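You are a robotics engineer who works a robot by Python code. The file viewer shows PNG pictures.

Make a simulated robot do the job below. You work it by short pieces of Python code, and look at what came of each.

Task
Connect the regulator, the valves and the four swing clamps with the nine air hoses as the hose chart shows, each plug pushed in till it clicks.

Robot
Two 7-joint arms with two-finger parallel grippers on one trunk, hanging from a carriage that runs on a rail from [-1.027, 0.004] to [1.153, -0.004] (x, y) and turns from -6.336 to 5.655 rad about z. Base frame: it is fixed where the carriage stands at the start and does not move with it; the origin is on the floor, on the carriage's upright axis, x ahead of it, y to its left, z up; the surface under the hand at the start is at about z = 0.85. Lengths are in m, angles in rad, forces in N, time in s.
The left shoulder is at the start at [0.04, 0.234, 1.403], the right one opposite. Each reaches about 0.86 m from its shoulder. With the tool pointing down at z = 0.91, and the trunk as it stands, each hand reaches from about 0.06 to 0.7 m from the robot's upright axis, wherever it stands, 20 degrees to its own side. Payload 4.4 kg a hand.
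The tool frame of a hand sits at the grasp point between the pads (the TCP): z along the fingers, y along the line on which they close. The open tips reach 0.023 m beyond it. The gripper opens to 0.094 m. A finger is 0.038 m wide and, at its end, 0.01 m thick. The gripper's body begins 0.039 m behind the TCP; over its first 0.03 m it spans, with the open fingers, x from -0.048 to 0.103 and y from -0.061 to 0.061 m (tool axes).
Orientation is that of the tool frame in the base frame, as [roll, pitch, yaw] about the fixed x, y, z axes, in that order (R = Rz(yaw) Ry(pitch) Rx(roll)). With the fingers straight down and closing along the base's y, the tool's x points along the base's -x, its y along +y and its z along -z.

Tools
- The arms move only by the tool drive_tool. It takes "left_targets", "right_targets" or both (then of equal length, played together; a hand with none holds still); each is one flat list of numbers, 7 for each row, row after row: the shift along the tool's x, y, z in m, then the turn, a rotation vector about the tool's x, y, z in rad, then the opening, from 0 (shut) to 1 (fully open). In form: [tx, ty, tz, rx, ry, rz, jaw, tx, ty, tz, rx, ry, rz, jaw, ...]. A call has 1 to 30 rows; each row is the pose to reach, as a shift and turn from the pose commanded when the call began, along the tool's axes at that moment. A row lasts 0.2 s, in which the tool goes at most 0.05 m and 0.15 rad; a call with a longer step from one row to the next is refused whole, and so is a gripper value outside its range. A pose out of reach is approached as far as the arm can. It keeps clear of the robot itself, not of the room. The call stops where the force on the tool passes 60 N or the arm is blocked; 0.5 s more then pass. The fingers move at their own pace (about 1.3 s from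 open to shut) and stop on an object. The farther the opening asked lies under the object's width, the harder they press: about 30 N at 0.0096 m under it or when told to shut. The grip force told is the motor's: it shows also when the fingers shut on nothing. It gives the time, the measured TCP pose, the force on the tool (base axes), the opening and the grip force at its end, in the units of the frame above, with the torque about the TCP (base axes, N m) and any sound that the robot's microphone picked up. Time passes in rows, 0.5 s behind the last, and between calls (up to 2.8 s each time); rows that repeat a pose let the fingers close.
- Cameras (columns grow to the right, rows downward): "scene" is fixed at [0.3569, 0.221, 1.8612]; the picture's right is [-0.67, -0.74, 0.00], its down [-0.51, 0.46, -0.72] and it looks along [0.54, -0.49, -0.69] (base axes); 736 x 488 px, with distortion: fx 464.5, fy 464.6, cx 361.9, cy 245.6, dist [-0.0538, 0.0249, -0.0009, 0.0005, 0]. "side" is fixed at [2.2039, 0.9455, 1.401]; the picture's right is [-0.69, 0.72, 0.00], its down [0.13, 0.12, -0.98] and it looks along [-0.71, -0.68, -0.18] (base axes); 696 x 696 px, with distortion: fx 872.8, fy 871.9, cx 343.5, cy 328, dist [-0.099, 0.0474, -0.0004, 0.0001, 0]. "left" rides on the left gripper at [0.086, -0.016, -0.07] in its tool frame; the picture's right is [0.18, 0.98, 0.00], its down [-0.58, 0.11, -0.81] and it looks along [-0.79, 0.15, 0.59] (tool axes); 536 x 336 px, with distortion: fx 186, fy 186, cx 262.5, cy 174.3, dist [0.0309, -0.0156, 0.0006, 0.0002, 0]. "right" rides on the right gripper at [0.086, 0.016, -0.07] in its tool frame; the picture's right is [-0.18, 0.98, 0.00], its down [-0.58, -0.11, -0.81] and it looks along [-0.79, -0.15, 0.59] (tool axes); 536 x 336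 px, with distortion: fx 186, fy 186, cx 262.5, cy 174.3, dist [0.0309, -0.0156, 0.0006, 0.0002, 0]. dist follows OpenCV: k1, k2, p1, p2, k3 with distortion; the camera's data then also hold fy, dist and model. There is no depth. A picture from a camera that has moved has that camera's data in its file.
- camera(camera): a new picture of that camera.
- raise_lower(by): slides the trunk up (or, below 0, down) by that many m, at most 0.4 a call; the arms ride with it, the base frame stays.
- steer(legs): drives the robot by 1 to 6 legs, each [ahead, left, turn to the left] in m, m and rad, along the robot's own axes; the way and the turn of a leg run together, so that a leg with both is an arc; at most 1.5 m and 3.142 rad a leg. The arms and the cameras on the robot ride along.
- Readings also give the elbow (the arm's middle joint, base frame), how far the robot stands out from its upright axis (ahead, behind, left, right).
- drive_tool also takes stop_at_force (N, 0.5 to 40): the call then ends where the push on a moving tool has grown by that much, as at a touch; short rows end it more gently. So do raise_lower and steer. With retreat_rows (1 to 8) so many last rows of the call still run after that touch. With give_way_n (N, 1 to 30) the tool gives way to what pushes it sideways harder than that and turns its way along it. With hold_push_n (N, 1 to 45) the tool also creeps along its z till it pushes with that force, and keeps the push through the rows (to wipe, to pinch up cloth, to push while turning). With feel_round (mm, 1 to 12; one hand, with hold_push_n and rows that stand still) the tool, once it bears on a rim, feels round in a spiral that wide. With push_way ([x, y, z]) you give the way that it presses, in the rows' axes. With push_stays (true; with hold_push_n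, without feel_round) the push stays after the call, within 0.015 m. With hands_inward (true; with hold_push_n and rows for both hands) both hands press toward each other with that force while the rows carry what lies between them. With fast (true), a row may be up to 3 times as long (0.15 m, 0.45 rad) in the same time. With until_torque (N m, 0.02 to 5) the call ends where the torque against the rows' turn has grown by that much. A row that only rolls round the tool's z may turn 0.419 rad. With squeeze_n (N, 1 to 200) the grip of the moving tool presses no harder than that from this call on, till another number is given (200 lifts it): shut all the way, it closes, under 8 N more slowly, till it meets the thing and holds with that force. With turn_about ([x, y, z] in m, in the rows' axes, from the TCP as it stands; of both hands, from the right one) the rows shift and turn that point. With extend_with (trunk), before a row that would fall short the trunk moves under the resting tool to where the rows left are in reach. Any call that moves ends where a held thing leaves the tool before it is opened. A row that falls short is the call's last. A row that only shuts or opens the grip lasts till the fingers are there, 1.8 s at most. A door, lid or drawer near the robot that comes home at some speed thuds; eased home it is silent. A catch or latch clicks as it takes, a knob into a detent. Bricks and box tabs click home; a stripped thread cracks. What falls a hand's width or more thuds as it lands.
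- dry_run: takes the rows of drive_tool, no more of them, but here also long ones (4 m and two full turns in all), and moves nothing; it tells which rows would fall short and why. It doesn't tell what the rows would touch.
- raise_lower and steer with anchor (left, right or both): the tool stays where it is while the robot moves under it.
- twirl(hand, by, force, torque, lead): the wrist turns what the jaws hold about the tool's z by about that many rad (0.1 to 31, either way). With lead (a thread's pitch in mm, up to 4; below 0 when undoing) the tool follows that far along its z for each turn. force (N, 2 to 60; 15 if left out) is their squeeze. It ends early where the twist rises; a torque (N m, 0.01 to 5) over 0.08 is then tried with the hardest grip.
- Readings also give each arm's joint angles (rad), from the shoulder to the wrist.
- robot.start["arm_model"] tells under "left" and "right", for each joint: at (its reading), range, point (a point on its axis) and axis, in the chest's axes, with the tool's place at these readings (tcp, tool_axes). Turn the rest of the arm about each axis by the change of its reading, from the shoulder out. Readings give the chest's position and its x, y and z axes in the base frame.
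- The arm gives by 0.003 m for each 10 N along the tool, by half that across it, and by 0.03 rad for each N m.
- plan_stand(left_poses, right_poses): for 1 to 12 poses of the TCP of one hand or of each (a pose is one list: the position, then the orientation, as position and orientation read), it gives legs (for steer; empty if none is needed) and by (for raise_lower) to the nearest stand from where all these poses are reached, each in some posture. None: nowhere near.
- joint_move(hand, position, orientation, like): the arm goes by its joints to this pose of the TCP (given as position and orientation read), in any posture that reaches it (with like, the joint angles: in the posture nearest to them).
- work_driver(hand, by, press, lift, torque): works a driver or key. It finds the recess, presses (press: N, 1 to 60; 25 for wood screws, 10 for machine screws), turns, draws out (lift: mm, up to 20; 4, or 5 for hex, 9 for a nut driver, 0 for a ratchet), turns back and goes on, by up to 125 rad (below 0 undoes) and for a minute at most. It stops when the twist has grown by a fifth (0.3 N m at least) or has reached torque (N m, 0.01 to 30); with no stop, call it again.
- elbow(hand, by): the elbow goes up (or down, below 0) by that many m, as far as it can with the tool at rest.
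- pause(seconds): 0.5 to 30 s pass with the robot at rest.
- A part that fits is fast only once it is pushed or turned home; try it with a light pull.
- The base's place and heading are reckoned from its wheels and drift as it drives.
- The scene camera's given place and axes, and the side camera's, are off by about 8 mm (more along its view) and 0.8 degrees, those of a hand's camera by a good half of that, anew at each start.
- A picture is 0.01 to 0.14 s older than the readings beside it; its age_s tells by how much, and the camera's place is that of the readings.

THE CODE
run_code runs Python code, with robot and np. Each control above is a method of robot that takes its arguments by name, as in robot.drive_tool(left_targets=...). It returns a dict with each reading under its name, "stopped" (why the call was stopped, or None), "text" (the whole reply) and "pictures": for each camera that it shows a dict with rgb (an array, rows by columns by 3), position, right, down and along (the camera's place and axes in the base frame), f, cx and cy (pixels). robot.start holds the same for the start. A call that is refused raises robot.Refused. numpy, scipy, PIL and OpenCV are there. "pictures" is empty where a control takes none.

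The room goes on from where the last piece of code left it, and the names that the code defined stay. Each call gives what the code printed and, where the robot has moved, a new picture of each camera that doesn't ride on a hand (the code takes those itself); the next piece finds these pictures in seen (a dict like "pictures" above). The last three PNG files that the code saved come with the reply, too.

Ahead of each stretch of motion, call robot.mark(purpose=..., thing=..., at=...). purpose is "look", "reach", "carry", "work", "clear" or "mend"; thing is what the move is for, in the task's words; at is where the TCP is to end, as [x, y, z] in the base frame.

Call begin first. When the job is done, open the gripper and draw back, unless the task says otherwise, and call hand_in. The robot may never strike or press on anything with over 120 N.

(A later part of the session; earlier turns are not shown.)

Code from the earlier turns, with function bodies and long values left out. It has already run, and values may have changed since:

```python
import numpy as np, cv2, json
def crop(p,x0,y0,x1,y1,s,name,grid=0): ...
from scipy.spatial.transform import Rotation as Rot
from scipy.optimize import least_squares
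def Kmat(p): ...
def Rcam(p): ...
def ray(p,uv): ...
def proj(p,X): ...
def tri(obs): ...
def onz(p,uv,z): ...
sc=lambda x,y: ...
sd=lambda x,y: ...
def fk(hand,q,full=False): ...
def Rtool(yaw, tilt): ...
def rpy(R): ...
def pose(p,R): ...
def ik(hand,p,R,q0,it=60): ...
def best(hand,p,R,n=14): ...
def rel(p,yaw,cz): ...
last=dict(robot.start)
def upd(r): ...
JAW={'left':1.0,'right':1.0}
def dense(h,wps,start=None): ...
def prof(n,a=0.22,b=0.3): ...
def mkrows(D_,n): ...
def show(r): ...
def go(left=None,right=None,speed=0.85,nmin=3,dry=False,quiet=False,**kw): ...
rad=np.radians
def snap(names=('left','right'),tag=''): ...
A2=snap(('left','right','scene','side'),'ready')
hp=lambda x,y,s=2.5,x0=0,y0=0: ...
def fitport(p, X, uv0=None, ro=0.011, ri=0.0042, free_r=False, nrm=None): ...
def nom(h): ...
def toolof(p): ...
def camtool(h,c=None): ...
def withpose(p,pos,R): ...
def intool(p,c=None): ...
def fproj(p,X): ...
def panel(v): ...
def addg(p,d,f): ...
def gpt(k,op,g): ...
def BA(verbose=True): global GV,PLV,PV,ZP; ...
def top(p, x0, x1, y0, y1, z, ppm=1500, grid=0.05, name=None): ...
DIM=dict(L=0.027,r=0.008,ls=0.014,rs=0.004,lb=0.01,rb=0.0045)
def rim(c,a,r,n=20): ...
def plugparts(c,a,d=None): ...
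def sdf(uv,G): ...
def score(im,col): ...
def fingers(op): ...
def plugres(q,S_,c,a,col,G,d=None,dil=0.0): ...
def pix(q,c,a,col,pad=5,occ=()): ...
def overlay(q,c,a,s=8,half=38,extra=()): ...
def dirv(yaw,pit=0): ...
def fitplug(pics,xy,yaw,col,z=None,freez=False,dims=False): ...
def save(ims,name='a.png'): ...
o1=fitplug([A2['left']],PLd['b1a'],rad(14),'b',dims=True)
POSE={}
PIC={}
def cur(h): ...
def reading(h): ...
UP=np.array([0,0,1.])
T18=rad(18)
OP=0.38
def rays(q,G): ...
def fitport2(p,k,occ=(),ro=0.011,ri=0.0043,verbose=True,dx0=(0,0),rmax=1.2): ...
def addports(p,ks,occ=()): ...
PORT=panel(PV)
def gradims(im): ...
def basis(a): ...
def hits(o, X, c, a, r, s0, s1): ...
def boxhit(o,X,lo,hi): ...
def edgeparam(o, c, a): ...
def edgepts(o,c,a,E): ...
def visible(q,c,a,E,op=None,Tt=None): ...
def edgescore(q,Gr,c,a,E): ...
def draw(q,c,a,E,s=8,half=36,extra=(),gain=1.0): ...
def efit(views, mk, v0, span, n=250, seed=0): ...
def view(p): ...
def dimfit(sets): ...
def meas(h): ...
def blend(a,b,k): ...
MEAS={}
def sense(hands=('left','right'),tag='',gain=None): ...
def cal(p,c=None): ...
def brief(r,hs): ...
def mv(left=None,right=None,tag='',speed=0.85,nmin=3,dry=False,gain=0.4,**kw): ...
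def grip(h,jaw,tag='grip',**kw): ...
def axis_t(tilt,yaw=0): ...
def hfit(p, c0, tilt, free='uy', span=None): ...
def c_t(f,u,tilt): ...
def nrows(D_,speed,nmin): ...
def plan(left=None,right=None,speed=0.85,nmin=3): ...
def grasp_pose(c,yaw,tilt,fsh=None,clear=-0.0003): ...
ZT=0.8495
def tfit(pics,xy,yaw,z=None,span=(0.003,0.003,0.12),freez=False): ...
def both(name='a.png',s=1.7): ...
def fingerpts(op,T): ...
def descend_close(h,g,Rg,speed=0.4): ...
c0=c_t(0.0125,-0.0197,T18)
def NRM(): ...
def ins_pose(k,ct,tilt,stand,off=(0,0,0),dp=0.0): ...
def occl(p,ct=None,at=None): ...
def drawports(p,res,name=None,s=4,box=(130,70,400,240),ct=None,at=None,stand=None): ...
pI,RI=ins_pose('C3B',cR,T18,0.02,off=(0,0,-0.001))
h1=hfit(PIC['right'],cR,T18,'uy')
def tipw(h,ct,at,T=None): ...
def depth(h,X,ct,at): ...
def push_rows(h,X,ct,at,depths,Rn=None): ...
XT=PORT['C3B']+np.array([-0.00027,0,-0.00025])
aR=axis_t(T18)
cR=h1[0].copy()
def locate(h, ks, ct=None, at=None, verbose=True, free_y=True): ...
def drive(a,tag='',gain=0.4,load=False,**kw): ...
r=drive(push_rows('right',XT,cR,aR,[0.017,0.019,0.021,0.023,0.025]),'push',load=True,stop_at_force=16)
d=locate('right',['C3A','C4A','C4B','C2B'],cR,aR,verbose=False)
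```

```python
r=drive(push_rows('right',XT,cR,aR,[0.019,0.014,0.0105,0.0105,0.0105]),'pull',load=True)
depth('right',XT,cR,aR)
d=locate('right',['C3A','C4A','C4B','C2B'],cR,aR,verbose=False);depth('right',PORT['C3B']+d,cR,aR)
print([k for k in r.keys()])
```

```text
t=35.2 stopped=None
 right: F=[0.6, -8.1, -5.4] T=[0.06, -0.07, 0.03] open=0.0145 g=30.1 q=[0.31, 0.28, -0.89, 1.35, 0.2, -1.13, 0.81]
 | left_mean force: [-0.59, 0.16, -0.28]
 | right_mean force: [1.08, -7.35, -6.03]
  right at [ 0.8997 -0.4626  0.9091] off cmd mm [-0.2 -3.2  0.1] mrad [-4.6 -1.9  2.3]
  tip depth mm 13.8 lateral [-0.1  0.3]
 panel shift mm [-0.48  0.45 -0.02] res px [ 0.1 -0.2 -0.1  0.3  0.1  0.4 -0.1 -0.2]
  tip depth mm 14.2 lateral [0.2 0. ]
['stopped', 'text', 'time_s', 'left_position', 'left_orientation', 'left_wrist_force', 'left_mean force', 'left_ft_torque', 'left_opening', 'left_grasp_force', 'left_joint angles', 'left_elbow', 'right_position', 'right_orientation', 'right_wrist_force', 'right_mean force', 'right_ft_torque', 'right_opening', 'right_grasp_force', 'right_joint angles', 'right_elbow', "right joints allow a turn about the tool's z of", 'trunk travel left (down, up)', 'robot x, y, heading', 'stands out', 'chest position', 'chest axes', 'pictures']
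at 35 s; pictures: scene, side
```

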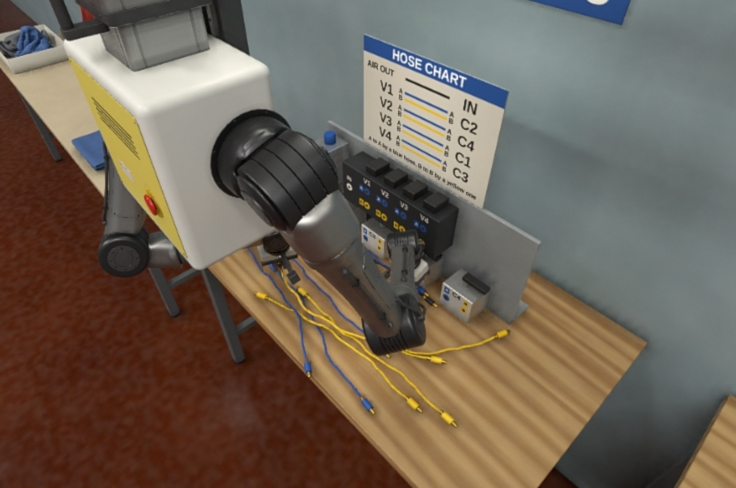

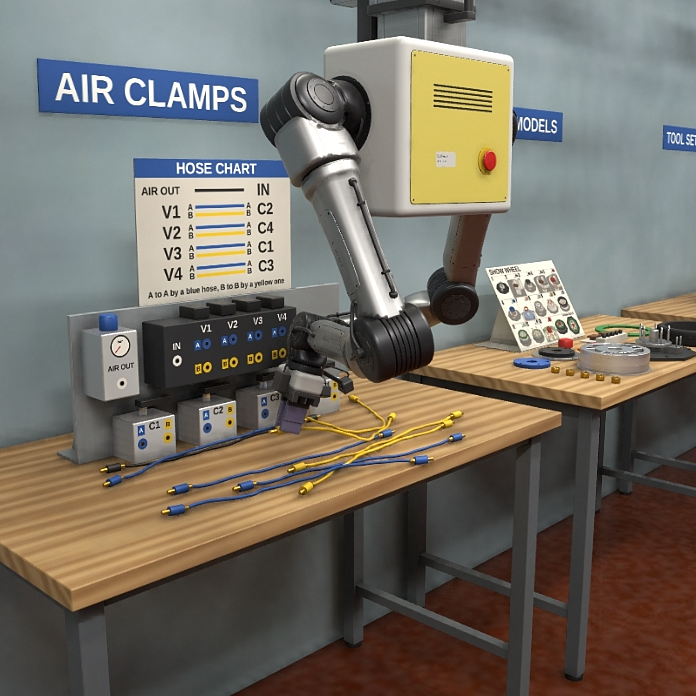

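```python
DONE=['C3B']
cL=c_t(0.0130,-0.0195,T18);dpL=rad(1.5);aL=axis_t(T18+dpL)
pI,RI=ins_pose('C2B',cL,T18,0.02,off=(0,0,-0.0003),dp=dpL)
pR,RR_=POSE['right'];JAW['right']=OP;DELAY={'right':1,'left':2}
robot.mark(purpose="carry",thing="yellow hose plug to C2 B",at=list(map(float,pI)))
mv(left=[([1.10,-0.31,0.955],Rtool(rad(-65),T18)),(pI+[0.004,0.025,0.008],Rtool(rad(-88),T18)),(pI,RI)],
   right=[(pR+[0,0.022,0.04],RR_),([0.82,-0.39,0.99],Rtool(rad(-115),T18)),([0.72,-0.35,0.98],Rtool(rad(-165),T18))],tag='stand',speed=0.8);DELAY={}
h2=hfit(PIC['left'],cL,T18,'uypw');h1=hfit(PIC['left'],cL,T18+dpL,'uy')
d=locate('left',['C2A','C1B','C1A','C3A'],cL,aL)
drawports(PIC['left'],[PORT[k]+d for k in('C2A','C2B','C3A')],'b.png',ct=h1[0],at=h1[1],box=(100,70,440,240));both()
```

```text
t=40.4 stopped=None
 left: F=[0.3, -0.3, 0.6] T=[-0.06, 0.02, 0.03] open=0.0149 g=29.7 q=[0.12, 0.06, -0.67, 1.38, -0.1, -1.18, 0.73]
 right: F=[0.1, -0.6, 0.1] T=[-0.02, 0.03, -0.01] open=0.0353 g=0.1 q=[-0.09, 0.41, -0.36, 1.85, 0.03, -1.65, 1.71]
  left at [ 1.059  -0.4265  0.9078] off cmd mm [-0.9  1.9 -0.6] mrad [0.1 4.7 7.4]
  right at [ 0.7178 -0.3496  0.9802] off cmd mm [-2.2  0.4  0.2] mrad [-2.5 -0.7 -1.1]
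 in hand {'u': 1.06, 'y': 0.92, 'p': -1.51, 'w': 6.57} score 0.604
 in hand {'u': 1.09, 'y': -0.39} score 0.59
 port C2A off mm [-0.13 -0.35] blur 0.94 rms 4.4 n 153 dist 0.19
 port C1B off mm [-1.21  0.06] blur 1.17 rms 6.2 n 419 dist 0.247
 port C1A off mm [-2.64  0.15] blur 1.15 rms 6.1 n 363 dist 0.293
 port C3A off mm [ 1.09 -1.13] blur 0.96 rms 6.7 n 801 dist 0.194
 panel shift mm [ 0.47 -1.7  -0.78] res px [-0.2  0.1 -0.1 -0.3  0.5 -0.3  0.   1. ]
at 40 s; pictures: scene, side, b.png, a.png
```

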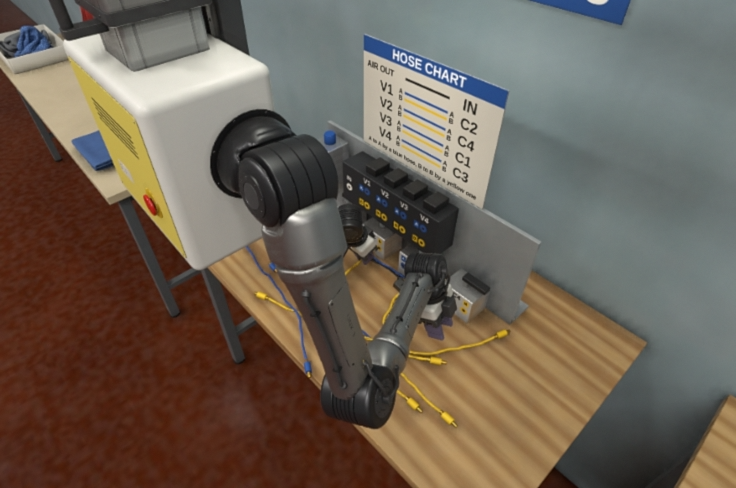

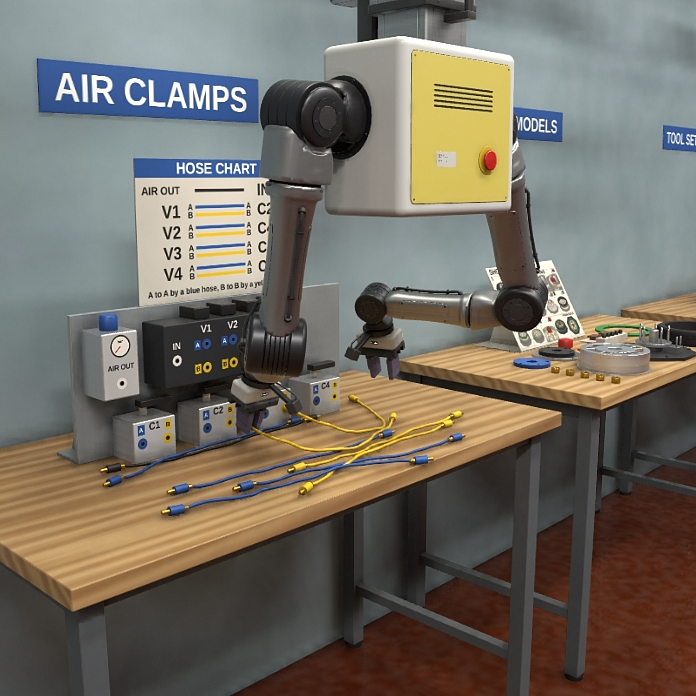

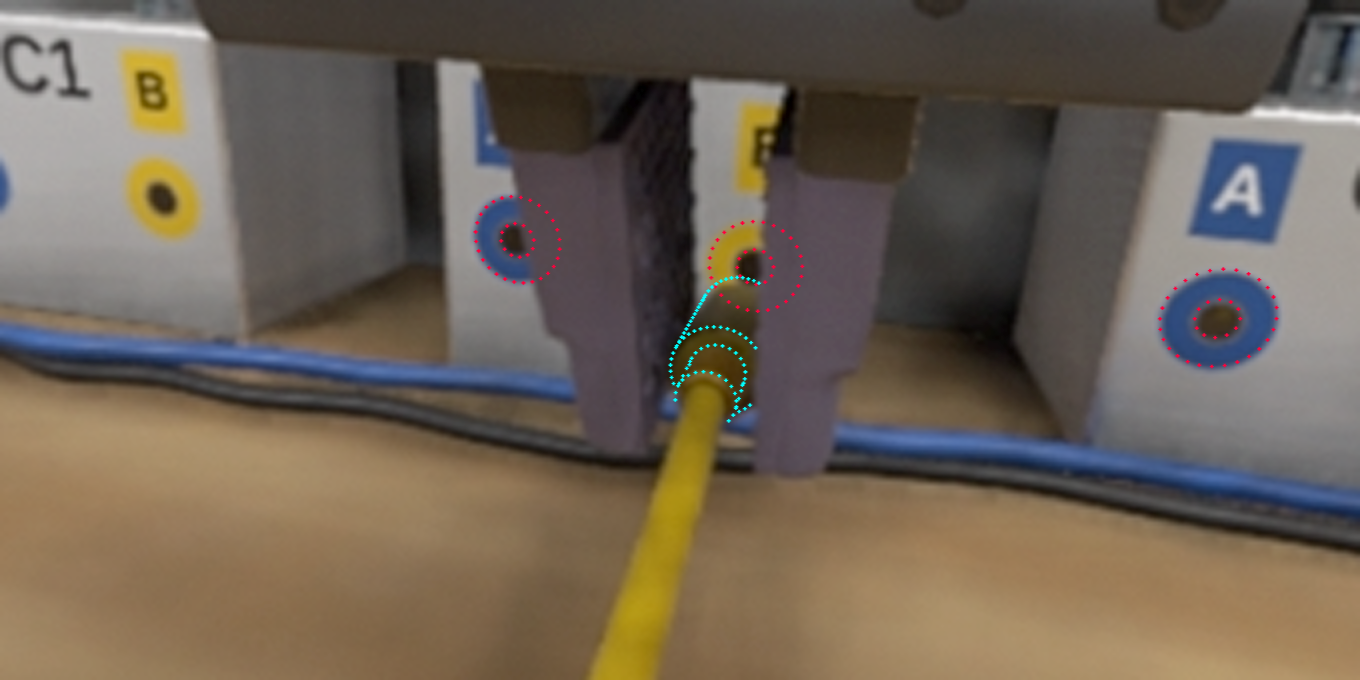

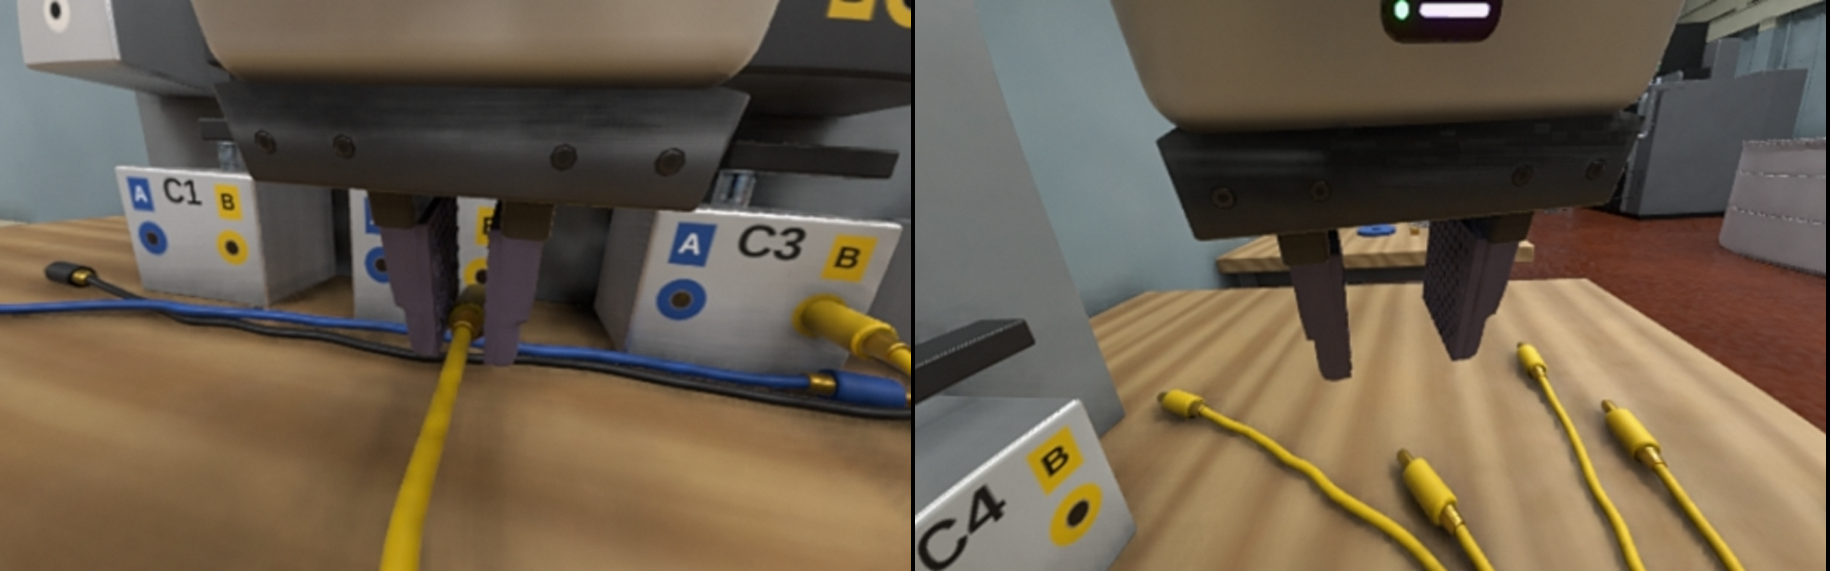

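```python
def pnp(h,ks,ct=None,at=None,p=None,verbose=True,base=None):
    # refine the tool pose of the picture against the panel model
    p=p or PIC[h];O=occl(p,ct,at);T0=base or MEAS[h];p['pose']=T0;ks=list(ks)
    for it in range(2):
        obs=[]
        for k in ks:
            try:
                q=cal(p);u=fproj(q,rim(PORT[k],NRM(),0.011,24));H,W=p['rgb'].shape[:2]
                vis=(u[:,0]>1)&(u[:,0]<W-2)&(u[:,1]>1)&(u[:,1]<H-2)
                for o in O: vis&=sdf(o,u)>2
                if vis.mean()<0.22 or (PORT[k]-q['position'])@q['along']<0.03: continue
                Xm,uv,rms=fitport2(p,k,O,verbose=False)
                if np.linalg.norm(Xm-PORT[k])<0.006 and rms<13: obs.append((k,uv,0.2/vis.mean()**1.3,rms))
            except Exception as e: pass
        t,Rc=camtool(h)
        def T(v): return T0[0]+v[:3],Rot.from_rotvec(v[3:]).as_matrix()@T0[1]
        def f(v):
            pt,Rt=T(v);q=withpose(p,pt+Rt@t,Rt@Rc)
            return np.concatenate([(fproj(q,PORT[k])[0]-uv)/s for k,uv,s,_ in obs]+[v[:3]/0.0012,v[3:]/0.003])
        s=least_squares(f,np.zeros(6),x_scale=1e-3,loss='soft_l1',f_scale=1.5);p['pose']=T(s.x)
    p['pobs']=obs;p['meas']=T0
    if verbose: print(' pnp mm',np.round(s.x[:3]*1e3,2),'mrad',np.round(s.x[3:]*1e3,1),'|',' '.join(f"{k}:{np.round(s.fun[2*i:2*i+2]*sg,1)}" for i,(k,_,sg,_) in enumerate(obs)))
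    return p['pose']
def free(): return [k for k in PORT if k not in DONE]
T=pnp('left',free(),cL,aL)
h1=hfit(PIC['left'],cL,T18+dpL,'uy');h3=hfit(PIC['left'],cL,T18+dpL,'uyp')
def depthT(T,k,ct,at):
    e=T[0]+T[1]@(ct+at*(DIM['L']/2+0.014))-PORT[k];n=NRM();aw=T[1]@at
    print('  tip depth mm',round(e@n*1e3,1),'lateral x,z',np.round((e-(e@n)*n)[[0,2]]*1e3,1),'axis off deg',np.round(np.degrees((aw-n)[[0,2]]),1));return e@n
depthT(T,'C2B',*h1[:2])
drawports(PIC['left'],[PORT[k] for k in('C2A','C2B','C3A')],'b.png',ct=h1[0],at=h1[1],box=(210,120,320,220),s=9)
```

```text
numpy/_core/fromnumeric.py:3860: RuntimeWarning: Mean of empty slice.
  return _methods._mean(a, axis=axis, dtype=dtype,
numpy/_core/_methods.py:144: RuntimeWarning: invalid value encountered in scalar divide
  ret = ret.dtype.type(ret / rcount)
 pnp mm [-0.29  0.08  1.58] mrad [ 2.4  0.4 -0.2] | C1A:[0.2 0.2] C1B:[-0.1 -0. ] C2A:[-0. -0.] C2B:[-0.3 -0.2] C3A:[-0.  0.] OUT:[-0.2 -0.4]
 in hand {'u': 1.09, 'y': -0.39} score 0.59
 in hand {'u': 0.64, 'y': -0.39, 'p': -1.65} score 0.6
  tip depth mm -22.0 lateral x,z [-1.4  1.6] axis off deg [ 0.4 -0.1]
at 40 s; pictures: b.png
```

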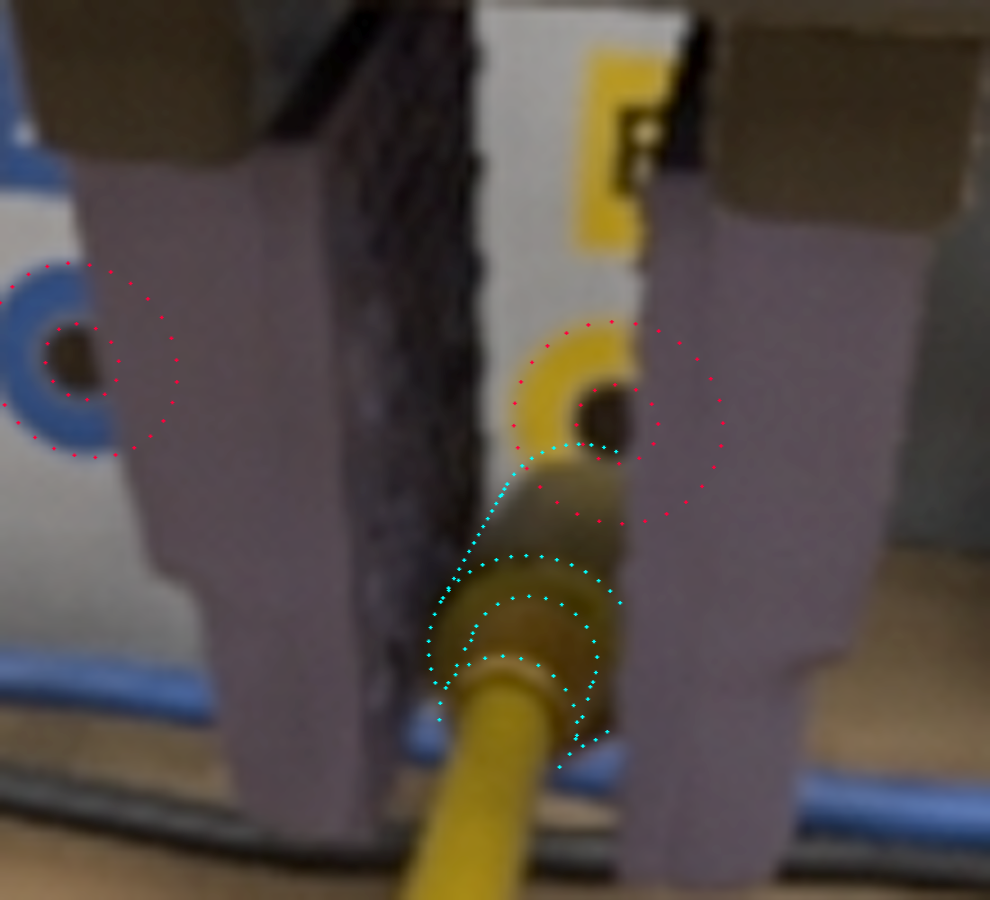

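```python
import warnings;warnings.filterwarnings('ignore')
def insert(h,k,ct,at,T,full=0.024,force=24,tag='push'):
    # T: pose of the tool as the last picture shows it; rows are relative to it
    p0,R0=T;n=NRM();aw=R0@at;ax=np.cross(aw,n);Rn=Rot.from_rotvec(ax*np.arcsin(np.linalg.norm(ax))/max(np.linalg.norm(ax),1e-9)).as_matrix()@R0
    tip=ct+at*(DIM['L']/2+0.014);e=p0+R0@tip-PORT[k];d0=e@n;lat=e-d0*n
    ds=[d for d in np.arange(-0.003,d0+0.002,-0.0048)[::-1]]+[0.0,0.003,0.006,0.009,0.012,0.015,0.018,0.021]+[full]
    rows=[];na=max(1,len([d for d in ds if d<-0.004]))
    for i,d in enumerate(ds):
        f=min(1,(i+1)/na);R=blend((p0,R0),(p0,Rn),f)[1]
        p=PORT[k]+n*d+lat*(1-f)+UP*0.09*max(0,d-0.008)-R@tip
        rows+=list(R0.T@(p-p0))+list(Rot.from_matrix(R0.T@R).as_rotvec())+[JAW[h]]
    POSE[h]=T;INS[h]=dict(k=k,ct=ct,at=at,Rn=Rn)
    r=drive({h+'_targets':[float(x) for x in rows]},tag,load=True,stop_at_force=force)
    depthT(pnp(h,free(),ct,at,verbose=False),k,ct,at);return r
INS={}
def pull(h,back=0.0028):
    I=INS[h];r=drive(push_rows(h,PORT[I['k']],I['ct'],I['at'],[0.018,0.014,0.014-back,0.014-back,0.014-back],I['Rn']),'pull',load=True)
    depthT(pnp(h,free(),I['ct'],I['at'],verbose=False),I['k'],I['ct'],I['at']);return r
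cL=c_t(0.0125,-0.0197+0.0005,T18)+[0,-0.0003,0];aL=axis_t(T18+rad(4))
robot.mark(purpose="work",thing="yellow hose plug into C2 B",at=list(map(float,pI+NRM()*0.034)))
r=insert('left','C2B',cL,aL,T)
crop(PIC['left'],220,120,290,190,10,'a.png')
```

```text
t=43.3 stopped=None
 left: F=[2.7, 19.7, 7.1] T=[0.05, 0.0, 0.01] open=0.0149 g=30.1 q=[0.21, 0.04, -0.67, 1.27, -0.08, -1.12, 0.72]
 | heard: snap
  left at [ 1.061  -0.4627  0.9078] off cmd mm [ 0.9  9.3 -1.5] mrad [11.7 -1.4 -1.1]
  tip depth mm 14.0 lateral x,z [0.2 0. ] axis off deg [-0.  -0.7]
at 43 s; pictures: scene, side, a.png
```

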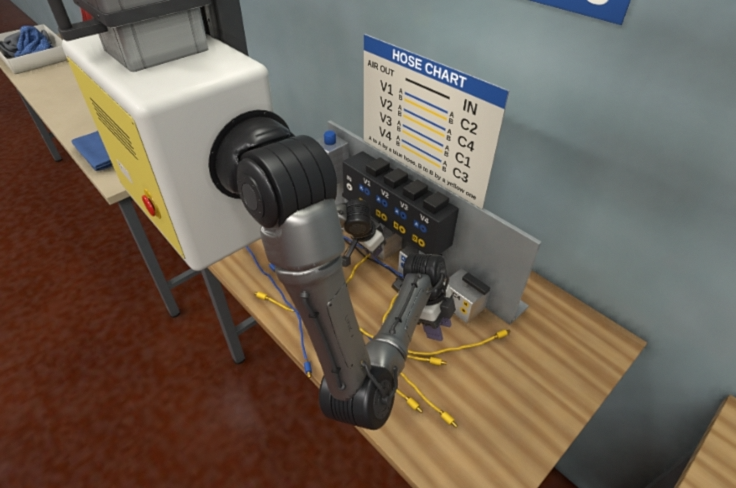

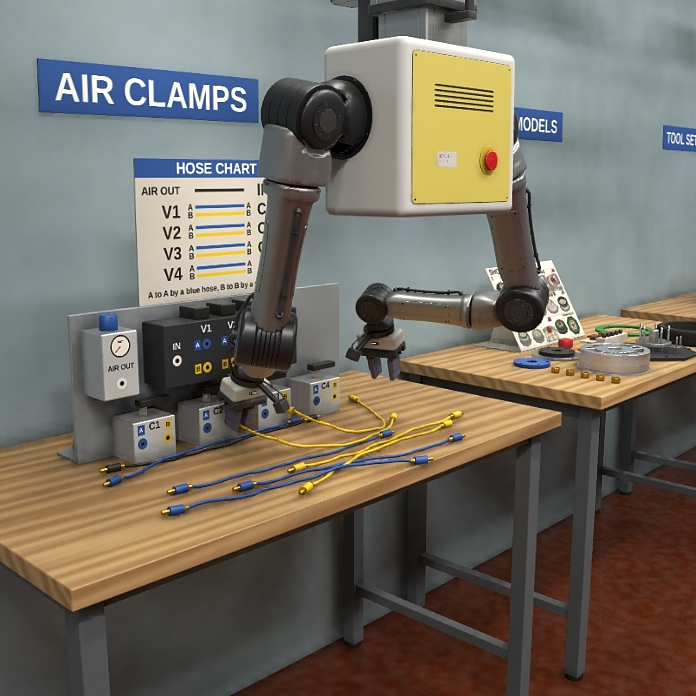

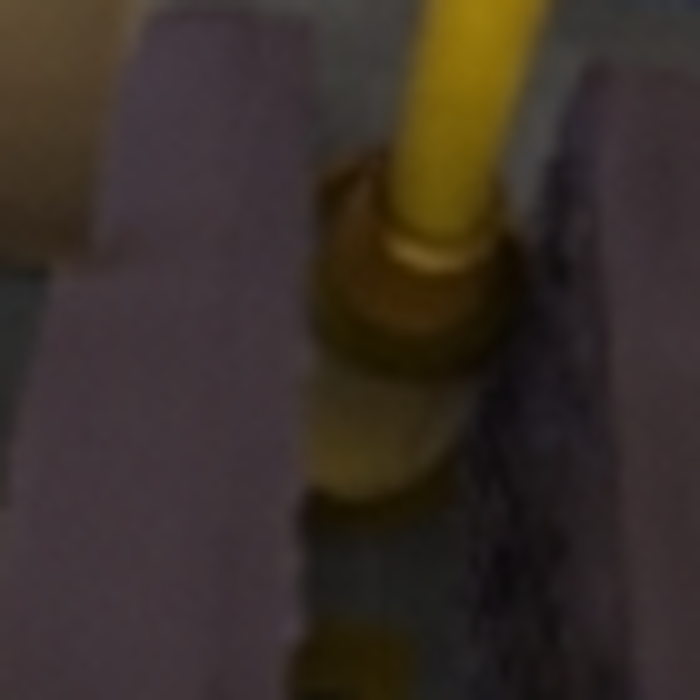

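```python
r=pull('left')
held=r['left_mean force'][1]<-2.5
if held:
    DONE.append('C2B')
    b1=tfit([A2['left']],o1[0],o1[1])
    g,Rg=grasp_pose(b1[0],rad(11),T18)
    pL,RL=POSE['left'];JAW['left']=OP;DELAY={'left':1}
    robot.mark(purpose="reach",thing="blue hose for V1 A - C2 A",at=list(map(float,g)))
    mv(left=[(pL+[0,0.025,0.04],RL),([1.24,-0.375,0.975],Rtool(rad(-38),T18)),(g+[-0.01,0.012,0.06],Rtool(rad(6),T18)),(g+UP*0.045,Rg)],tag='pre');DELAY={}
    b1=tfit([PIC['left']],b1[0],b1[1]);save(b1[2],'b.png');both()
```

```text
t=44.4 stopped=None
 left: F=[1.1, -3.3, -2.2] T=[0.03, -0.02, 0.03] open=0.0149 g=29.6 q=[0.2, 0.05, -0.67, 1.28, -0.09, -1.11, 0.73]
 | left_mean force: [0.87, -3.1, -2.26]
 | right_mean force: [0.37, 0.46, -0.02]
  left at [ 1.061  -0.4621  0.9067] off cmd mm [ 0.7 -2.9 -1.1] mrad [-1.2 -0.4 -1.4]
  tip depth mm 13.9 lateral x,z [0.2 0.1] axis off deg [0.  0.1]
plug [ 1.3896 -0.4197  0.8575] yaw 16.5 score 0.755
t=49.9 stopped=None
 left: F=[-0.4, -0.2, -0.2] T=[-0.02, 0.01, -0.02] open=0.0356 g=0.0 q=[0.09, 0.08, 0.13, 1.39, -0.25, -1.51, 1.66]
  left at [ 1.3781 -0.4258  0.9224] off cmd mm [ 0.4 -3.8  0.4] mrad [-3.6 -0.2 -1.8]
plug [ 1.3885 -0.4191  0.8575] yaw 16.2 score 0.615
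at 50 s; pictures: scene, side, b.png, a.png
```

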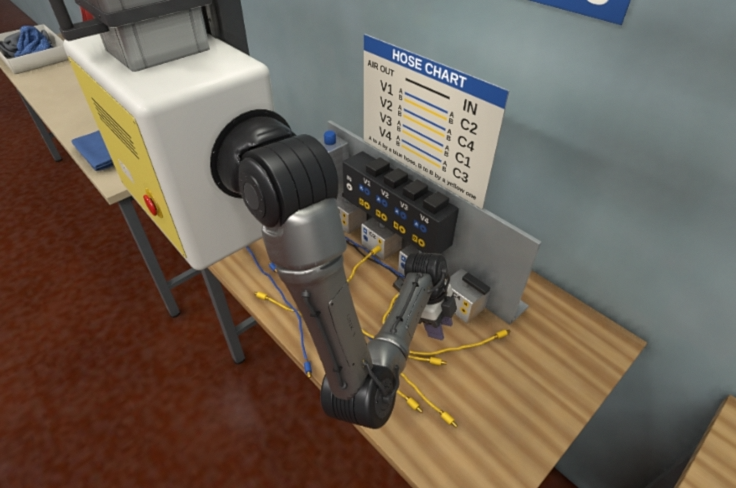

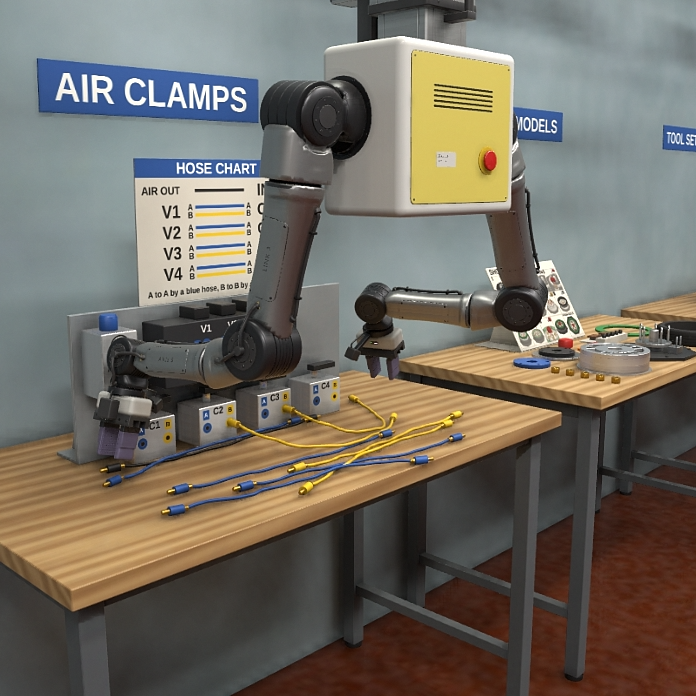

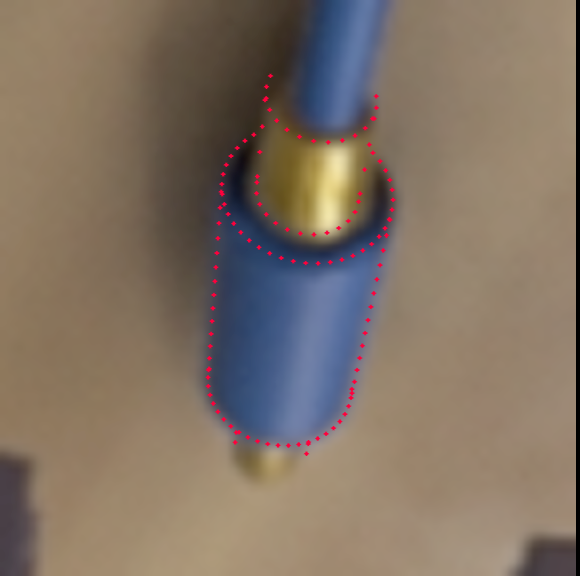

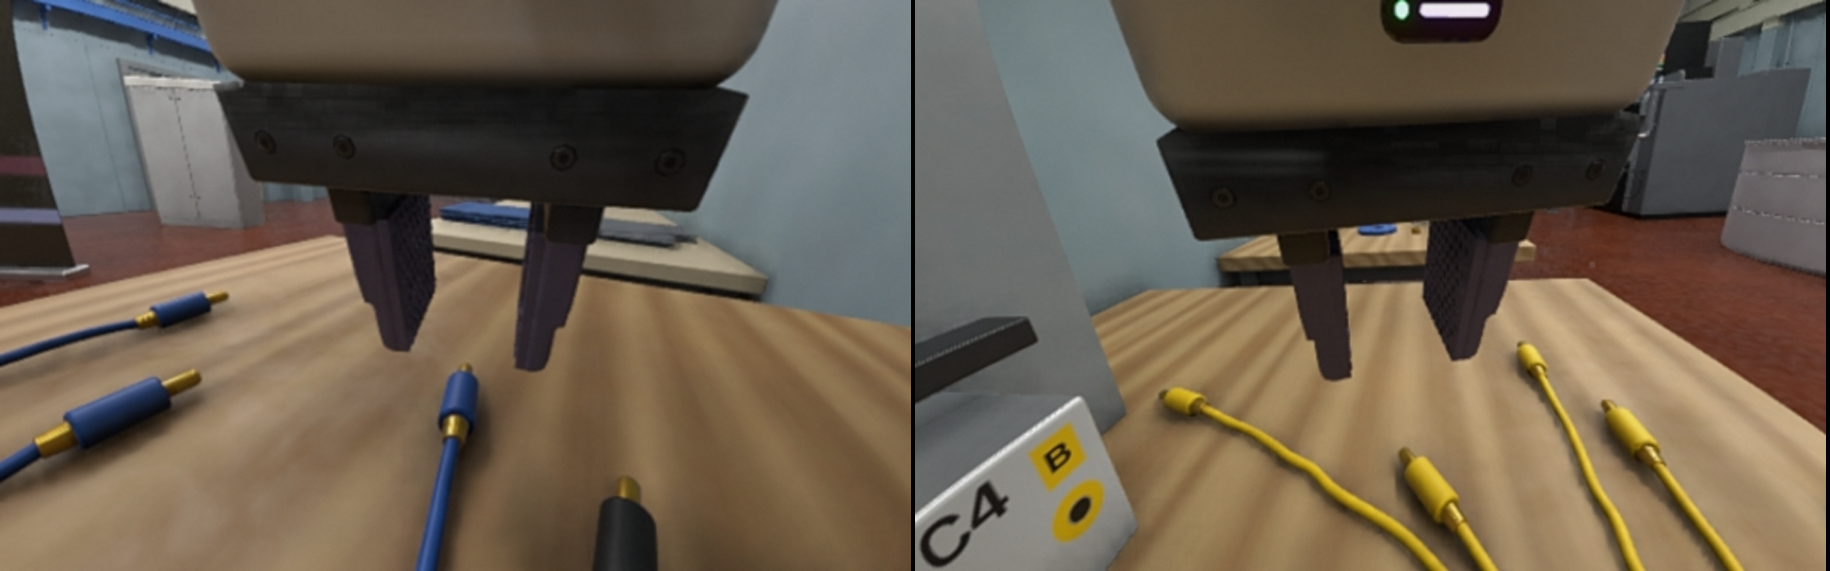

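```python
g,Rg=grasp_pose(b1[0],rad(12),T18)
descend_close('left',g,Rg)
h2=hfit(PIC['left'],c0,T18,'uypw');save(h2[2],'b.png')
pL,RL=POSE['left']
Wout=[(pL+[0.05,0.012,0.035],Rtool(rad(10),T18)),([1.58,-0.385,0.99],Rtool(rad(8),rad(28))),([1.62,-0.36,1.20],Rtool(rad(5),rad(45))),([1.60,-0.33,1.39],Rtool(rad(0),rad(60)))]
mv(left=Wout,dry=True)
```

```text
t=51.9 stopped=None
 left: F=[-0.1, 0.4, -0.5] T=[-0.01, -0.01, 0.0] open=0.0146 g=30.0 q=[0.13, 0.07, 0.13, 1.21, -0.26, -1.37, 1.71]
  left at [ 1.3774 -0.4233  0.8772] off cmd mm [ 0.8 -1.7  0.3] mrad [-3.7 -2.9 -4.2]
 in hand {'u': 0.62, 'y': -0.49, 'p': -0.77, 'w': -0.08} score 0.565
20 rows: every row is in reach
at 53 s; pictures: scene, side, b.png
```

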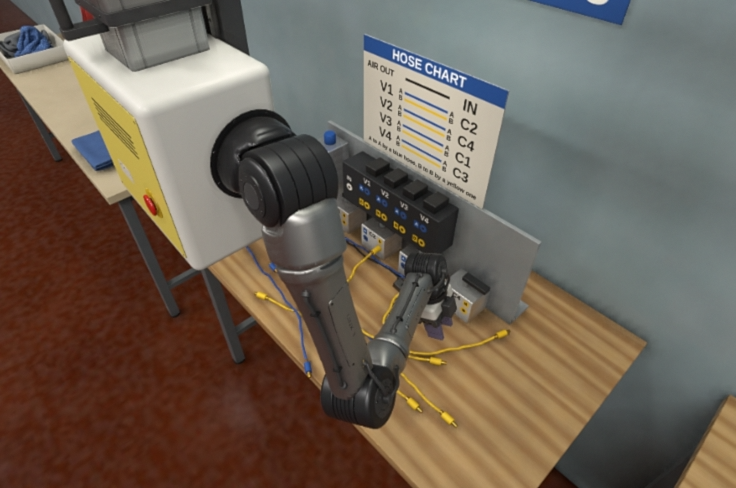

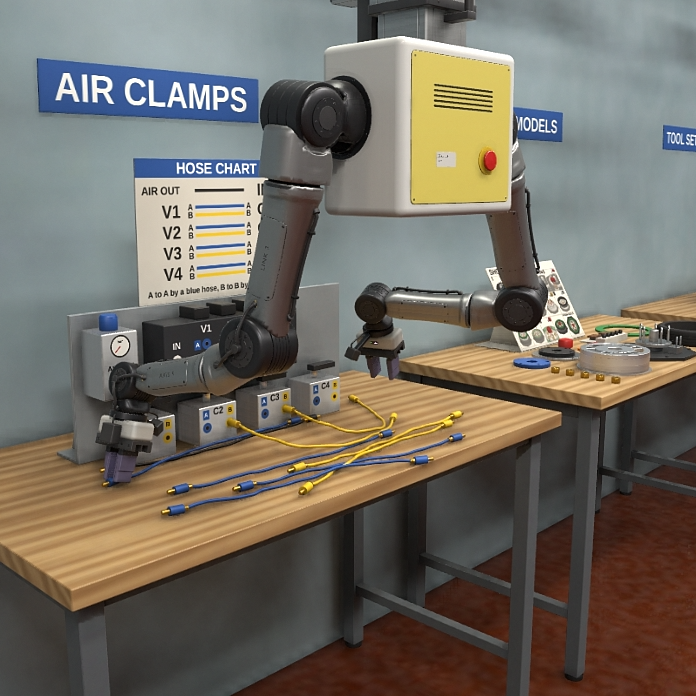

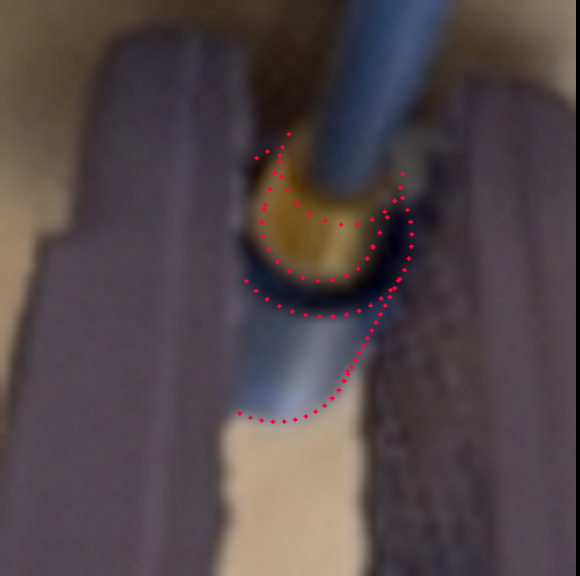

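```python
def edgeparam(o,c,a):
    L=DIM['L']/2;E=[]
    for t in np.linspace(0,2*np.pi,44,endpoint=False): E+=[(-L,DIM['r'],t,0,1),(L,DIM['r'],t,0,1)]
    for t in np.linspace(0,2*np.pi,24,endpoint=False): E+=[(-L-DIM['lb'],0.0034,t,0,0.25),(-L,0.0051,t,0,0.4)]
    for sd_ in(-1,1):
        for s in np.linspace(-L+0.001,L-0.001,14): E.append((s,DIM['r'],np.nan,sd_,1))
        for s in np.linspace(L+0.002,L+DIM['ls']-0.003,6): E.append((s,DIM['rs'],np.nan,sd_,0.8))
    return np.array(E)
DIM['rb']=0.0034
robot.mark(purpose="carry",thing="blue hose, drawn out from the clamps' feet, to C2 A",at=[1.60,-0.33,1.39])
mv(left=Wout,speed=0.62,tag='high',gain=0.7)
h2=hfit(PIC['left'],c0,T18,'uypw');save(h2[2],'b.png')
```

```text
t=59.0 stopped=None
 left: F=[-0.7, -0.5, -0.7] T=[-0.01, -0.02, 0.0] open=0.0146 g=29.7 q=[0.27, 0.45, 0.5, 2.28, -0.68, -2.0, 0.51]
  left at [ 1.6004 -0.3303  1.3907] off cmd mm [ 0.4 -0.3  0.7] mrad [ 0.1 -1.8  0.7]
 in hand {'u': 0.84, 'y': -0.23, 'p': 1.26, 'w': 2.11} score 0.562
at 59 s; pictures: scene, side, b.png
```

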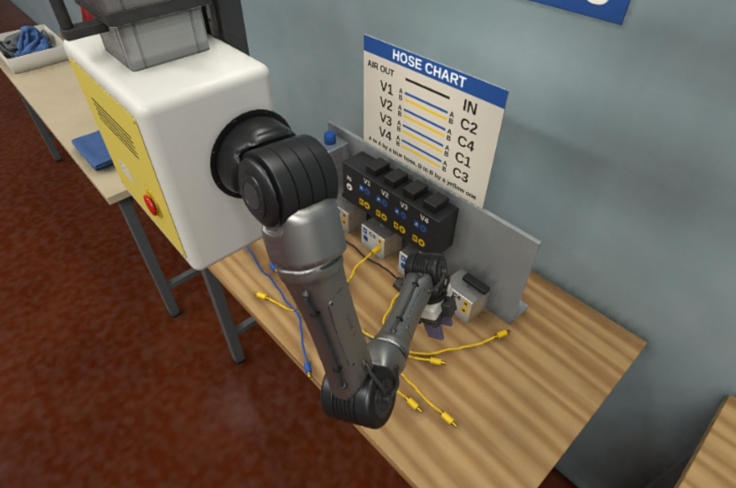

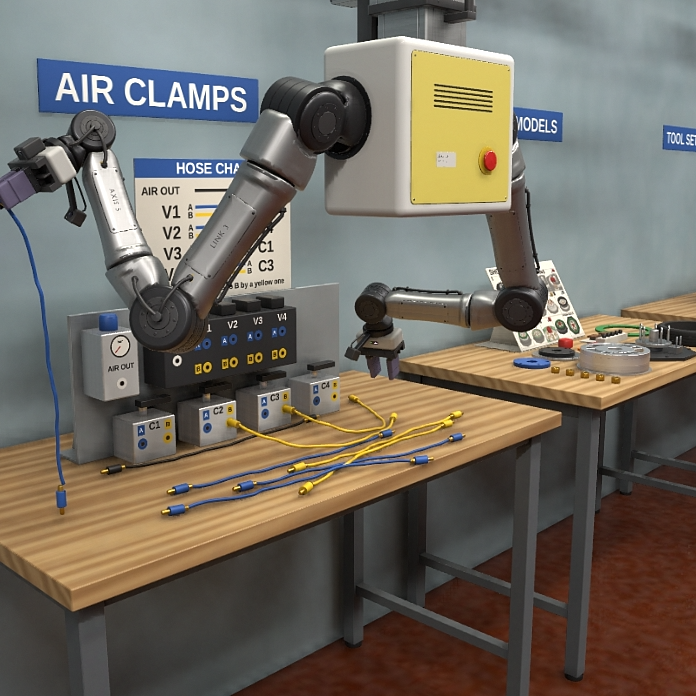

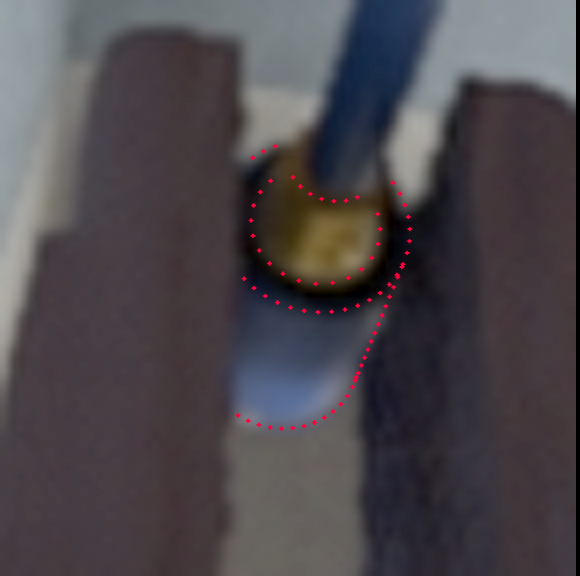

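```python
def fixed():
    A=snap(('scene','side'));return A['scene'],A['side']
Sc,Sd=fixed();print('tail',onz(cal(Sd),(61,514),0.85))
qR=cal(PIC['right'])
def unflip(x,y,h,s=1.7): # pixel of the flipped side-by-side picture -> camera pixel
    x=x-(915 if h=='right' else 0);return (535-((x+0.5)/s-0.5),335-((y+0.5)/s-0.5))
def guess(p,uvc,uvt):
    q=cal(p);c=onz(q,uvc,ZT+0.008);t=onz(q,uvt,ZT+0.008);return c,np.arctan2(t[1]-c[1],t[0]-c[0])
y1b=tfit([PIC['right']],*guess(PIC['right'],unflip(1428,484,'right'),unflip(1403,451,'right')),span=(0.004,0.004,0.2))
y2b=tfit([PIC['right']],*guess(PIC['right'],unflip(1185,402,'right'),unflip(1160,394,'right')),span=(0.005,0.005,0.2))
save(y1b[2]+y2b[2],'b.png')
save([top(PIC['right'],0.55,0.85,-0.56,-0.18,0.855,2000,0.02),top(Sc,0.55,0.95,-0.56,-0.18,0.855,2000,0.05)],'a.png')
```

```text
tail [ 1.5303 -0.3563  0.85  ]
plug [ 0.7004 -0.3352  0.8575] yaw -145.2 score 0.597
plug [ 0.6366 -0.5202  0.8575] yaw -110.3 score 0.642
at 62 s; pictures: b.png, a.png
```

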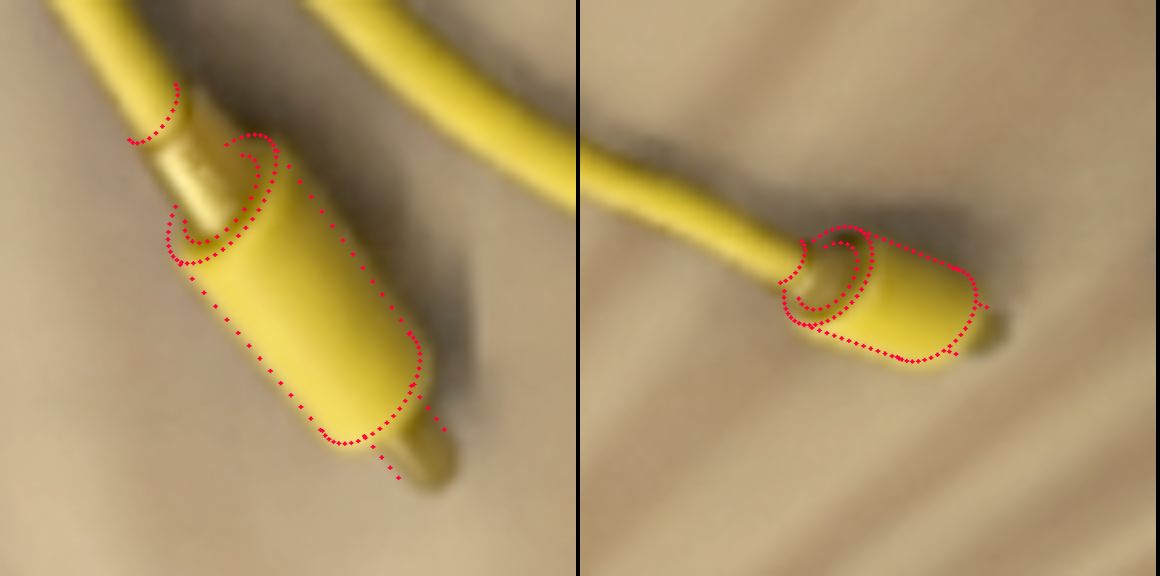

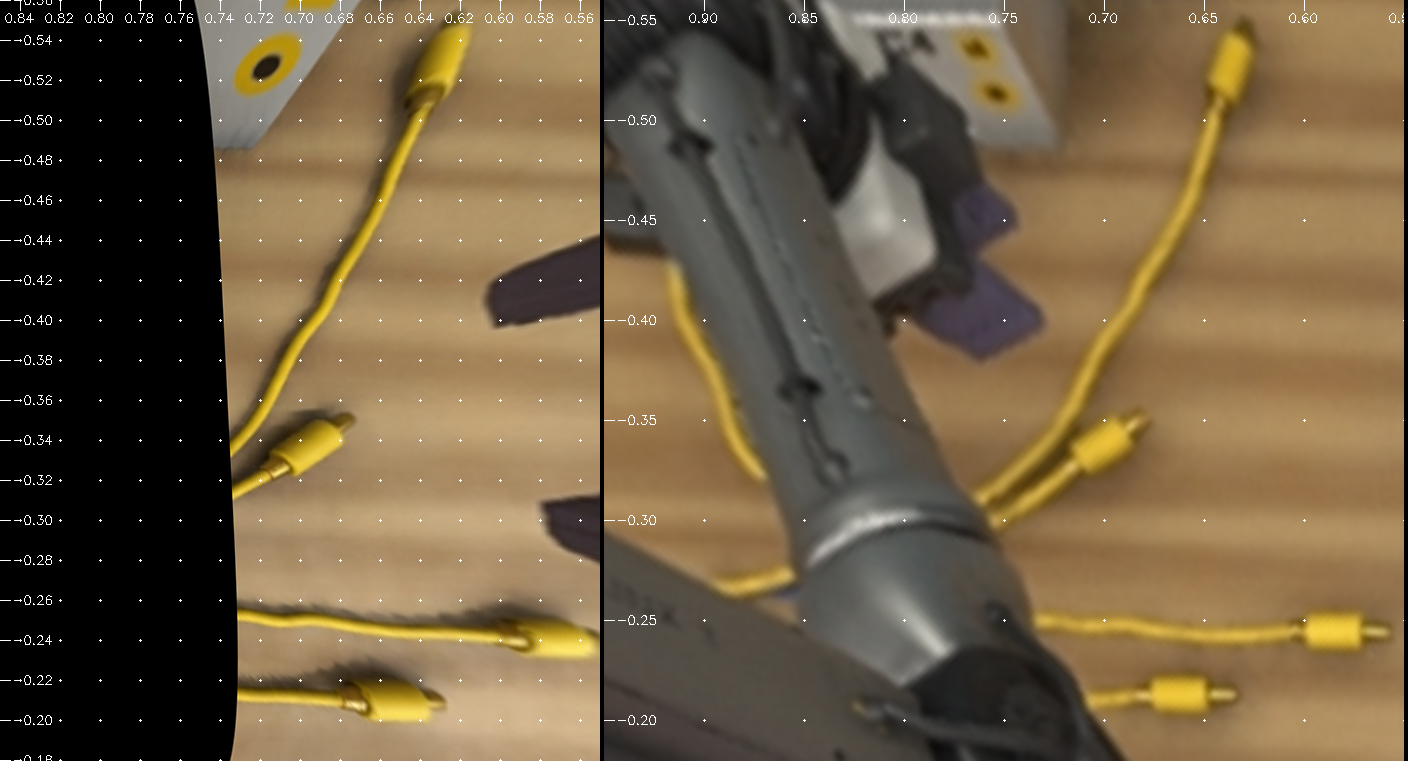

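```python
T26=rad(26)
cL=c_t(0.0125,-0.0197+0.0007,T18)+[0,-0.0003,0];aL=axis_t(T18)
pI,RI=ins_pose('C2A',cL,T18,0.02)
gR,RR_=grasp_pose(y1b[0],y1b[1],T26,fsh=0.027)
Lw=[([1.45,-0.385,1.35],Rtool(rad(-55),rad(50))),([1.29,-0.385,1.19],Rtool(rad(-95),rad(36))),([1.15,-0.385,1.0],Rtool(rad(-95),rad(22))),(pI+[0.003,0.018,0.015],Rtool(rad(-91),T18)),(pI,RI)]
Rw=[(gR+UP*0.045,RR_,0.28)]
DELAY={'right':10}
r=mv(left=Lw,right=Rw,dry=True)
if 'every row' in r['text']:
    robot.mark(purpose="carry",thing="blue hose plug to C2 A",at=list(map(float,pI)))
    mv(left=Lw,right=Rw,tag='stand',speed={'left':0.75,'right':0.6},gain=0.6);DELAY={}
    h2=hfit(PIC['left'],cL,T18,'uypw');h3=hfit(PIC['left'],cL,T18,'uyp')
    T=pnp('left',free(),cL,aL);depthT(T,'C2A',*h3[:2])
    drawports(PIC['left'],[PORT[k] for k in('C2A','C1B')],'b.png',ct=h3[0],at=h3[1],box=(210,120,320,220),s=8);both()
```

```text
29 rows: left hand would fall short: row 10, 11, 12, 13, 14, 15, 16, 17, 18 (row 10: joint 4 at its end (1 is at the shoulder); short by 0.018 m and 0.087 rad; another posture of the arm reaches the last pose; with extend_with the robot looks for a place from which the rows are in reach)
at 65 s; pictures: scene, side
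```

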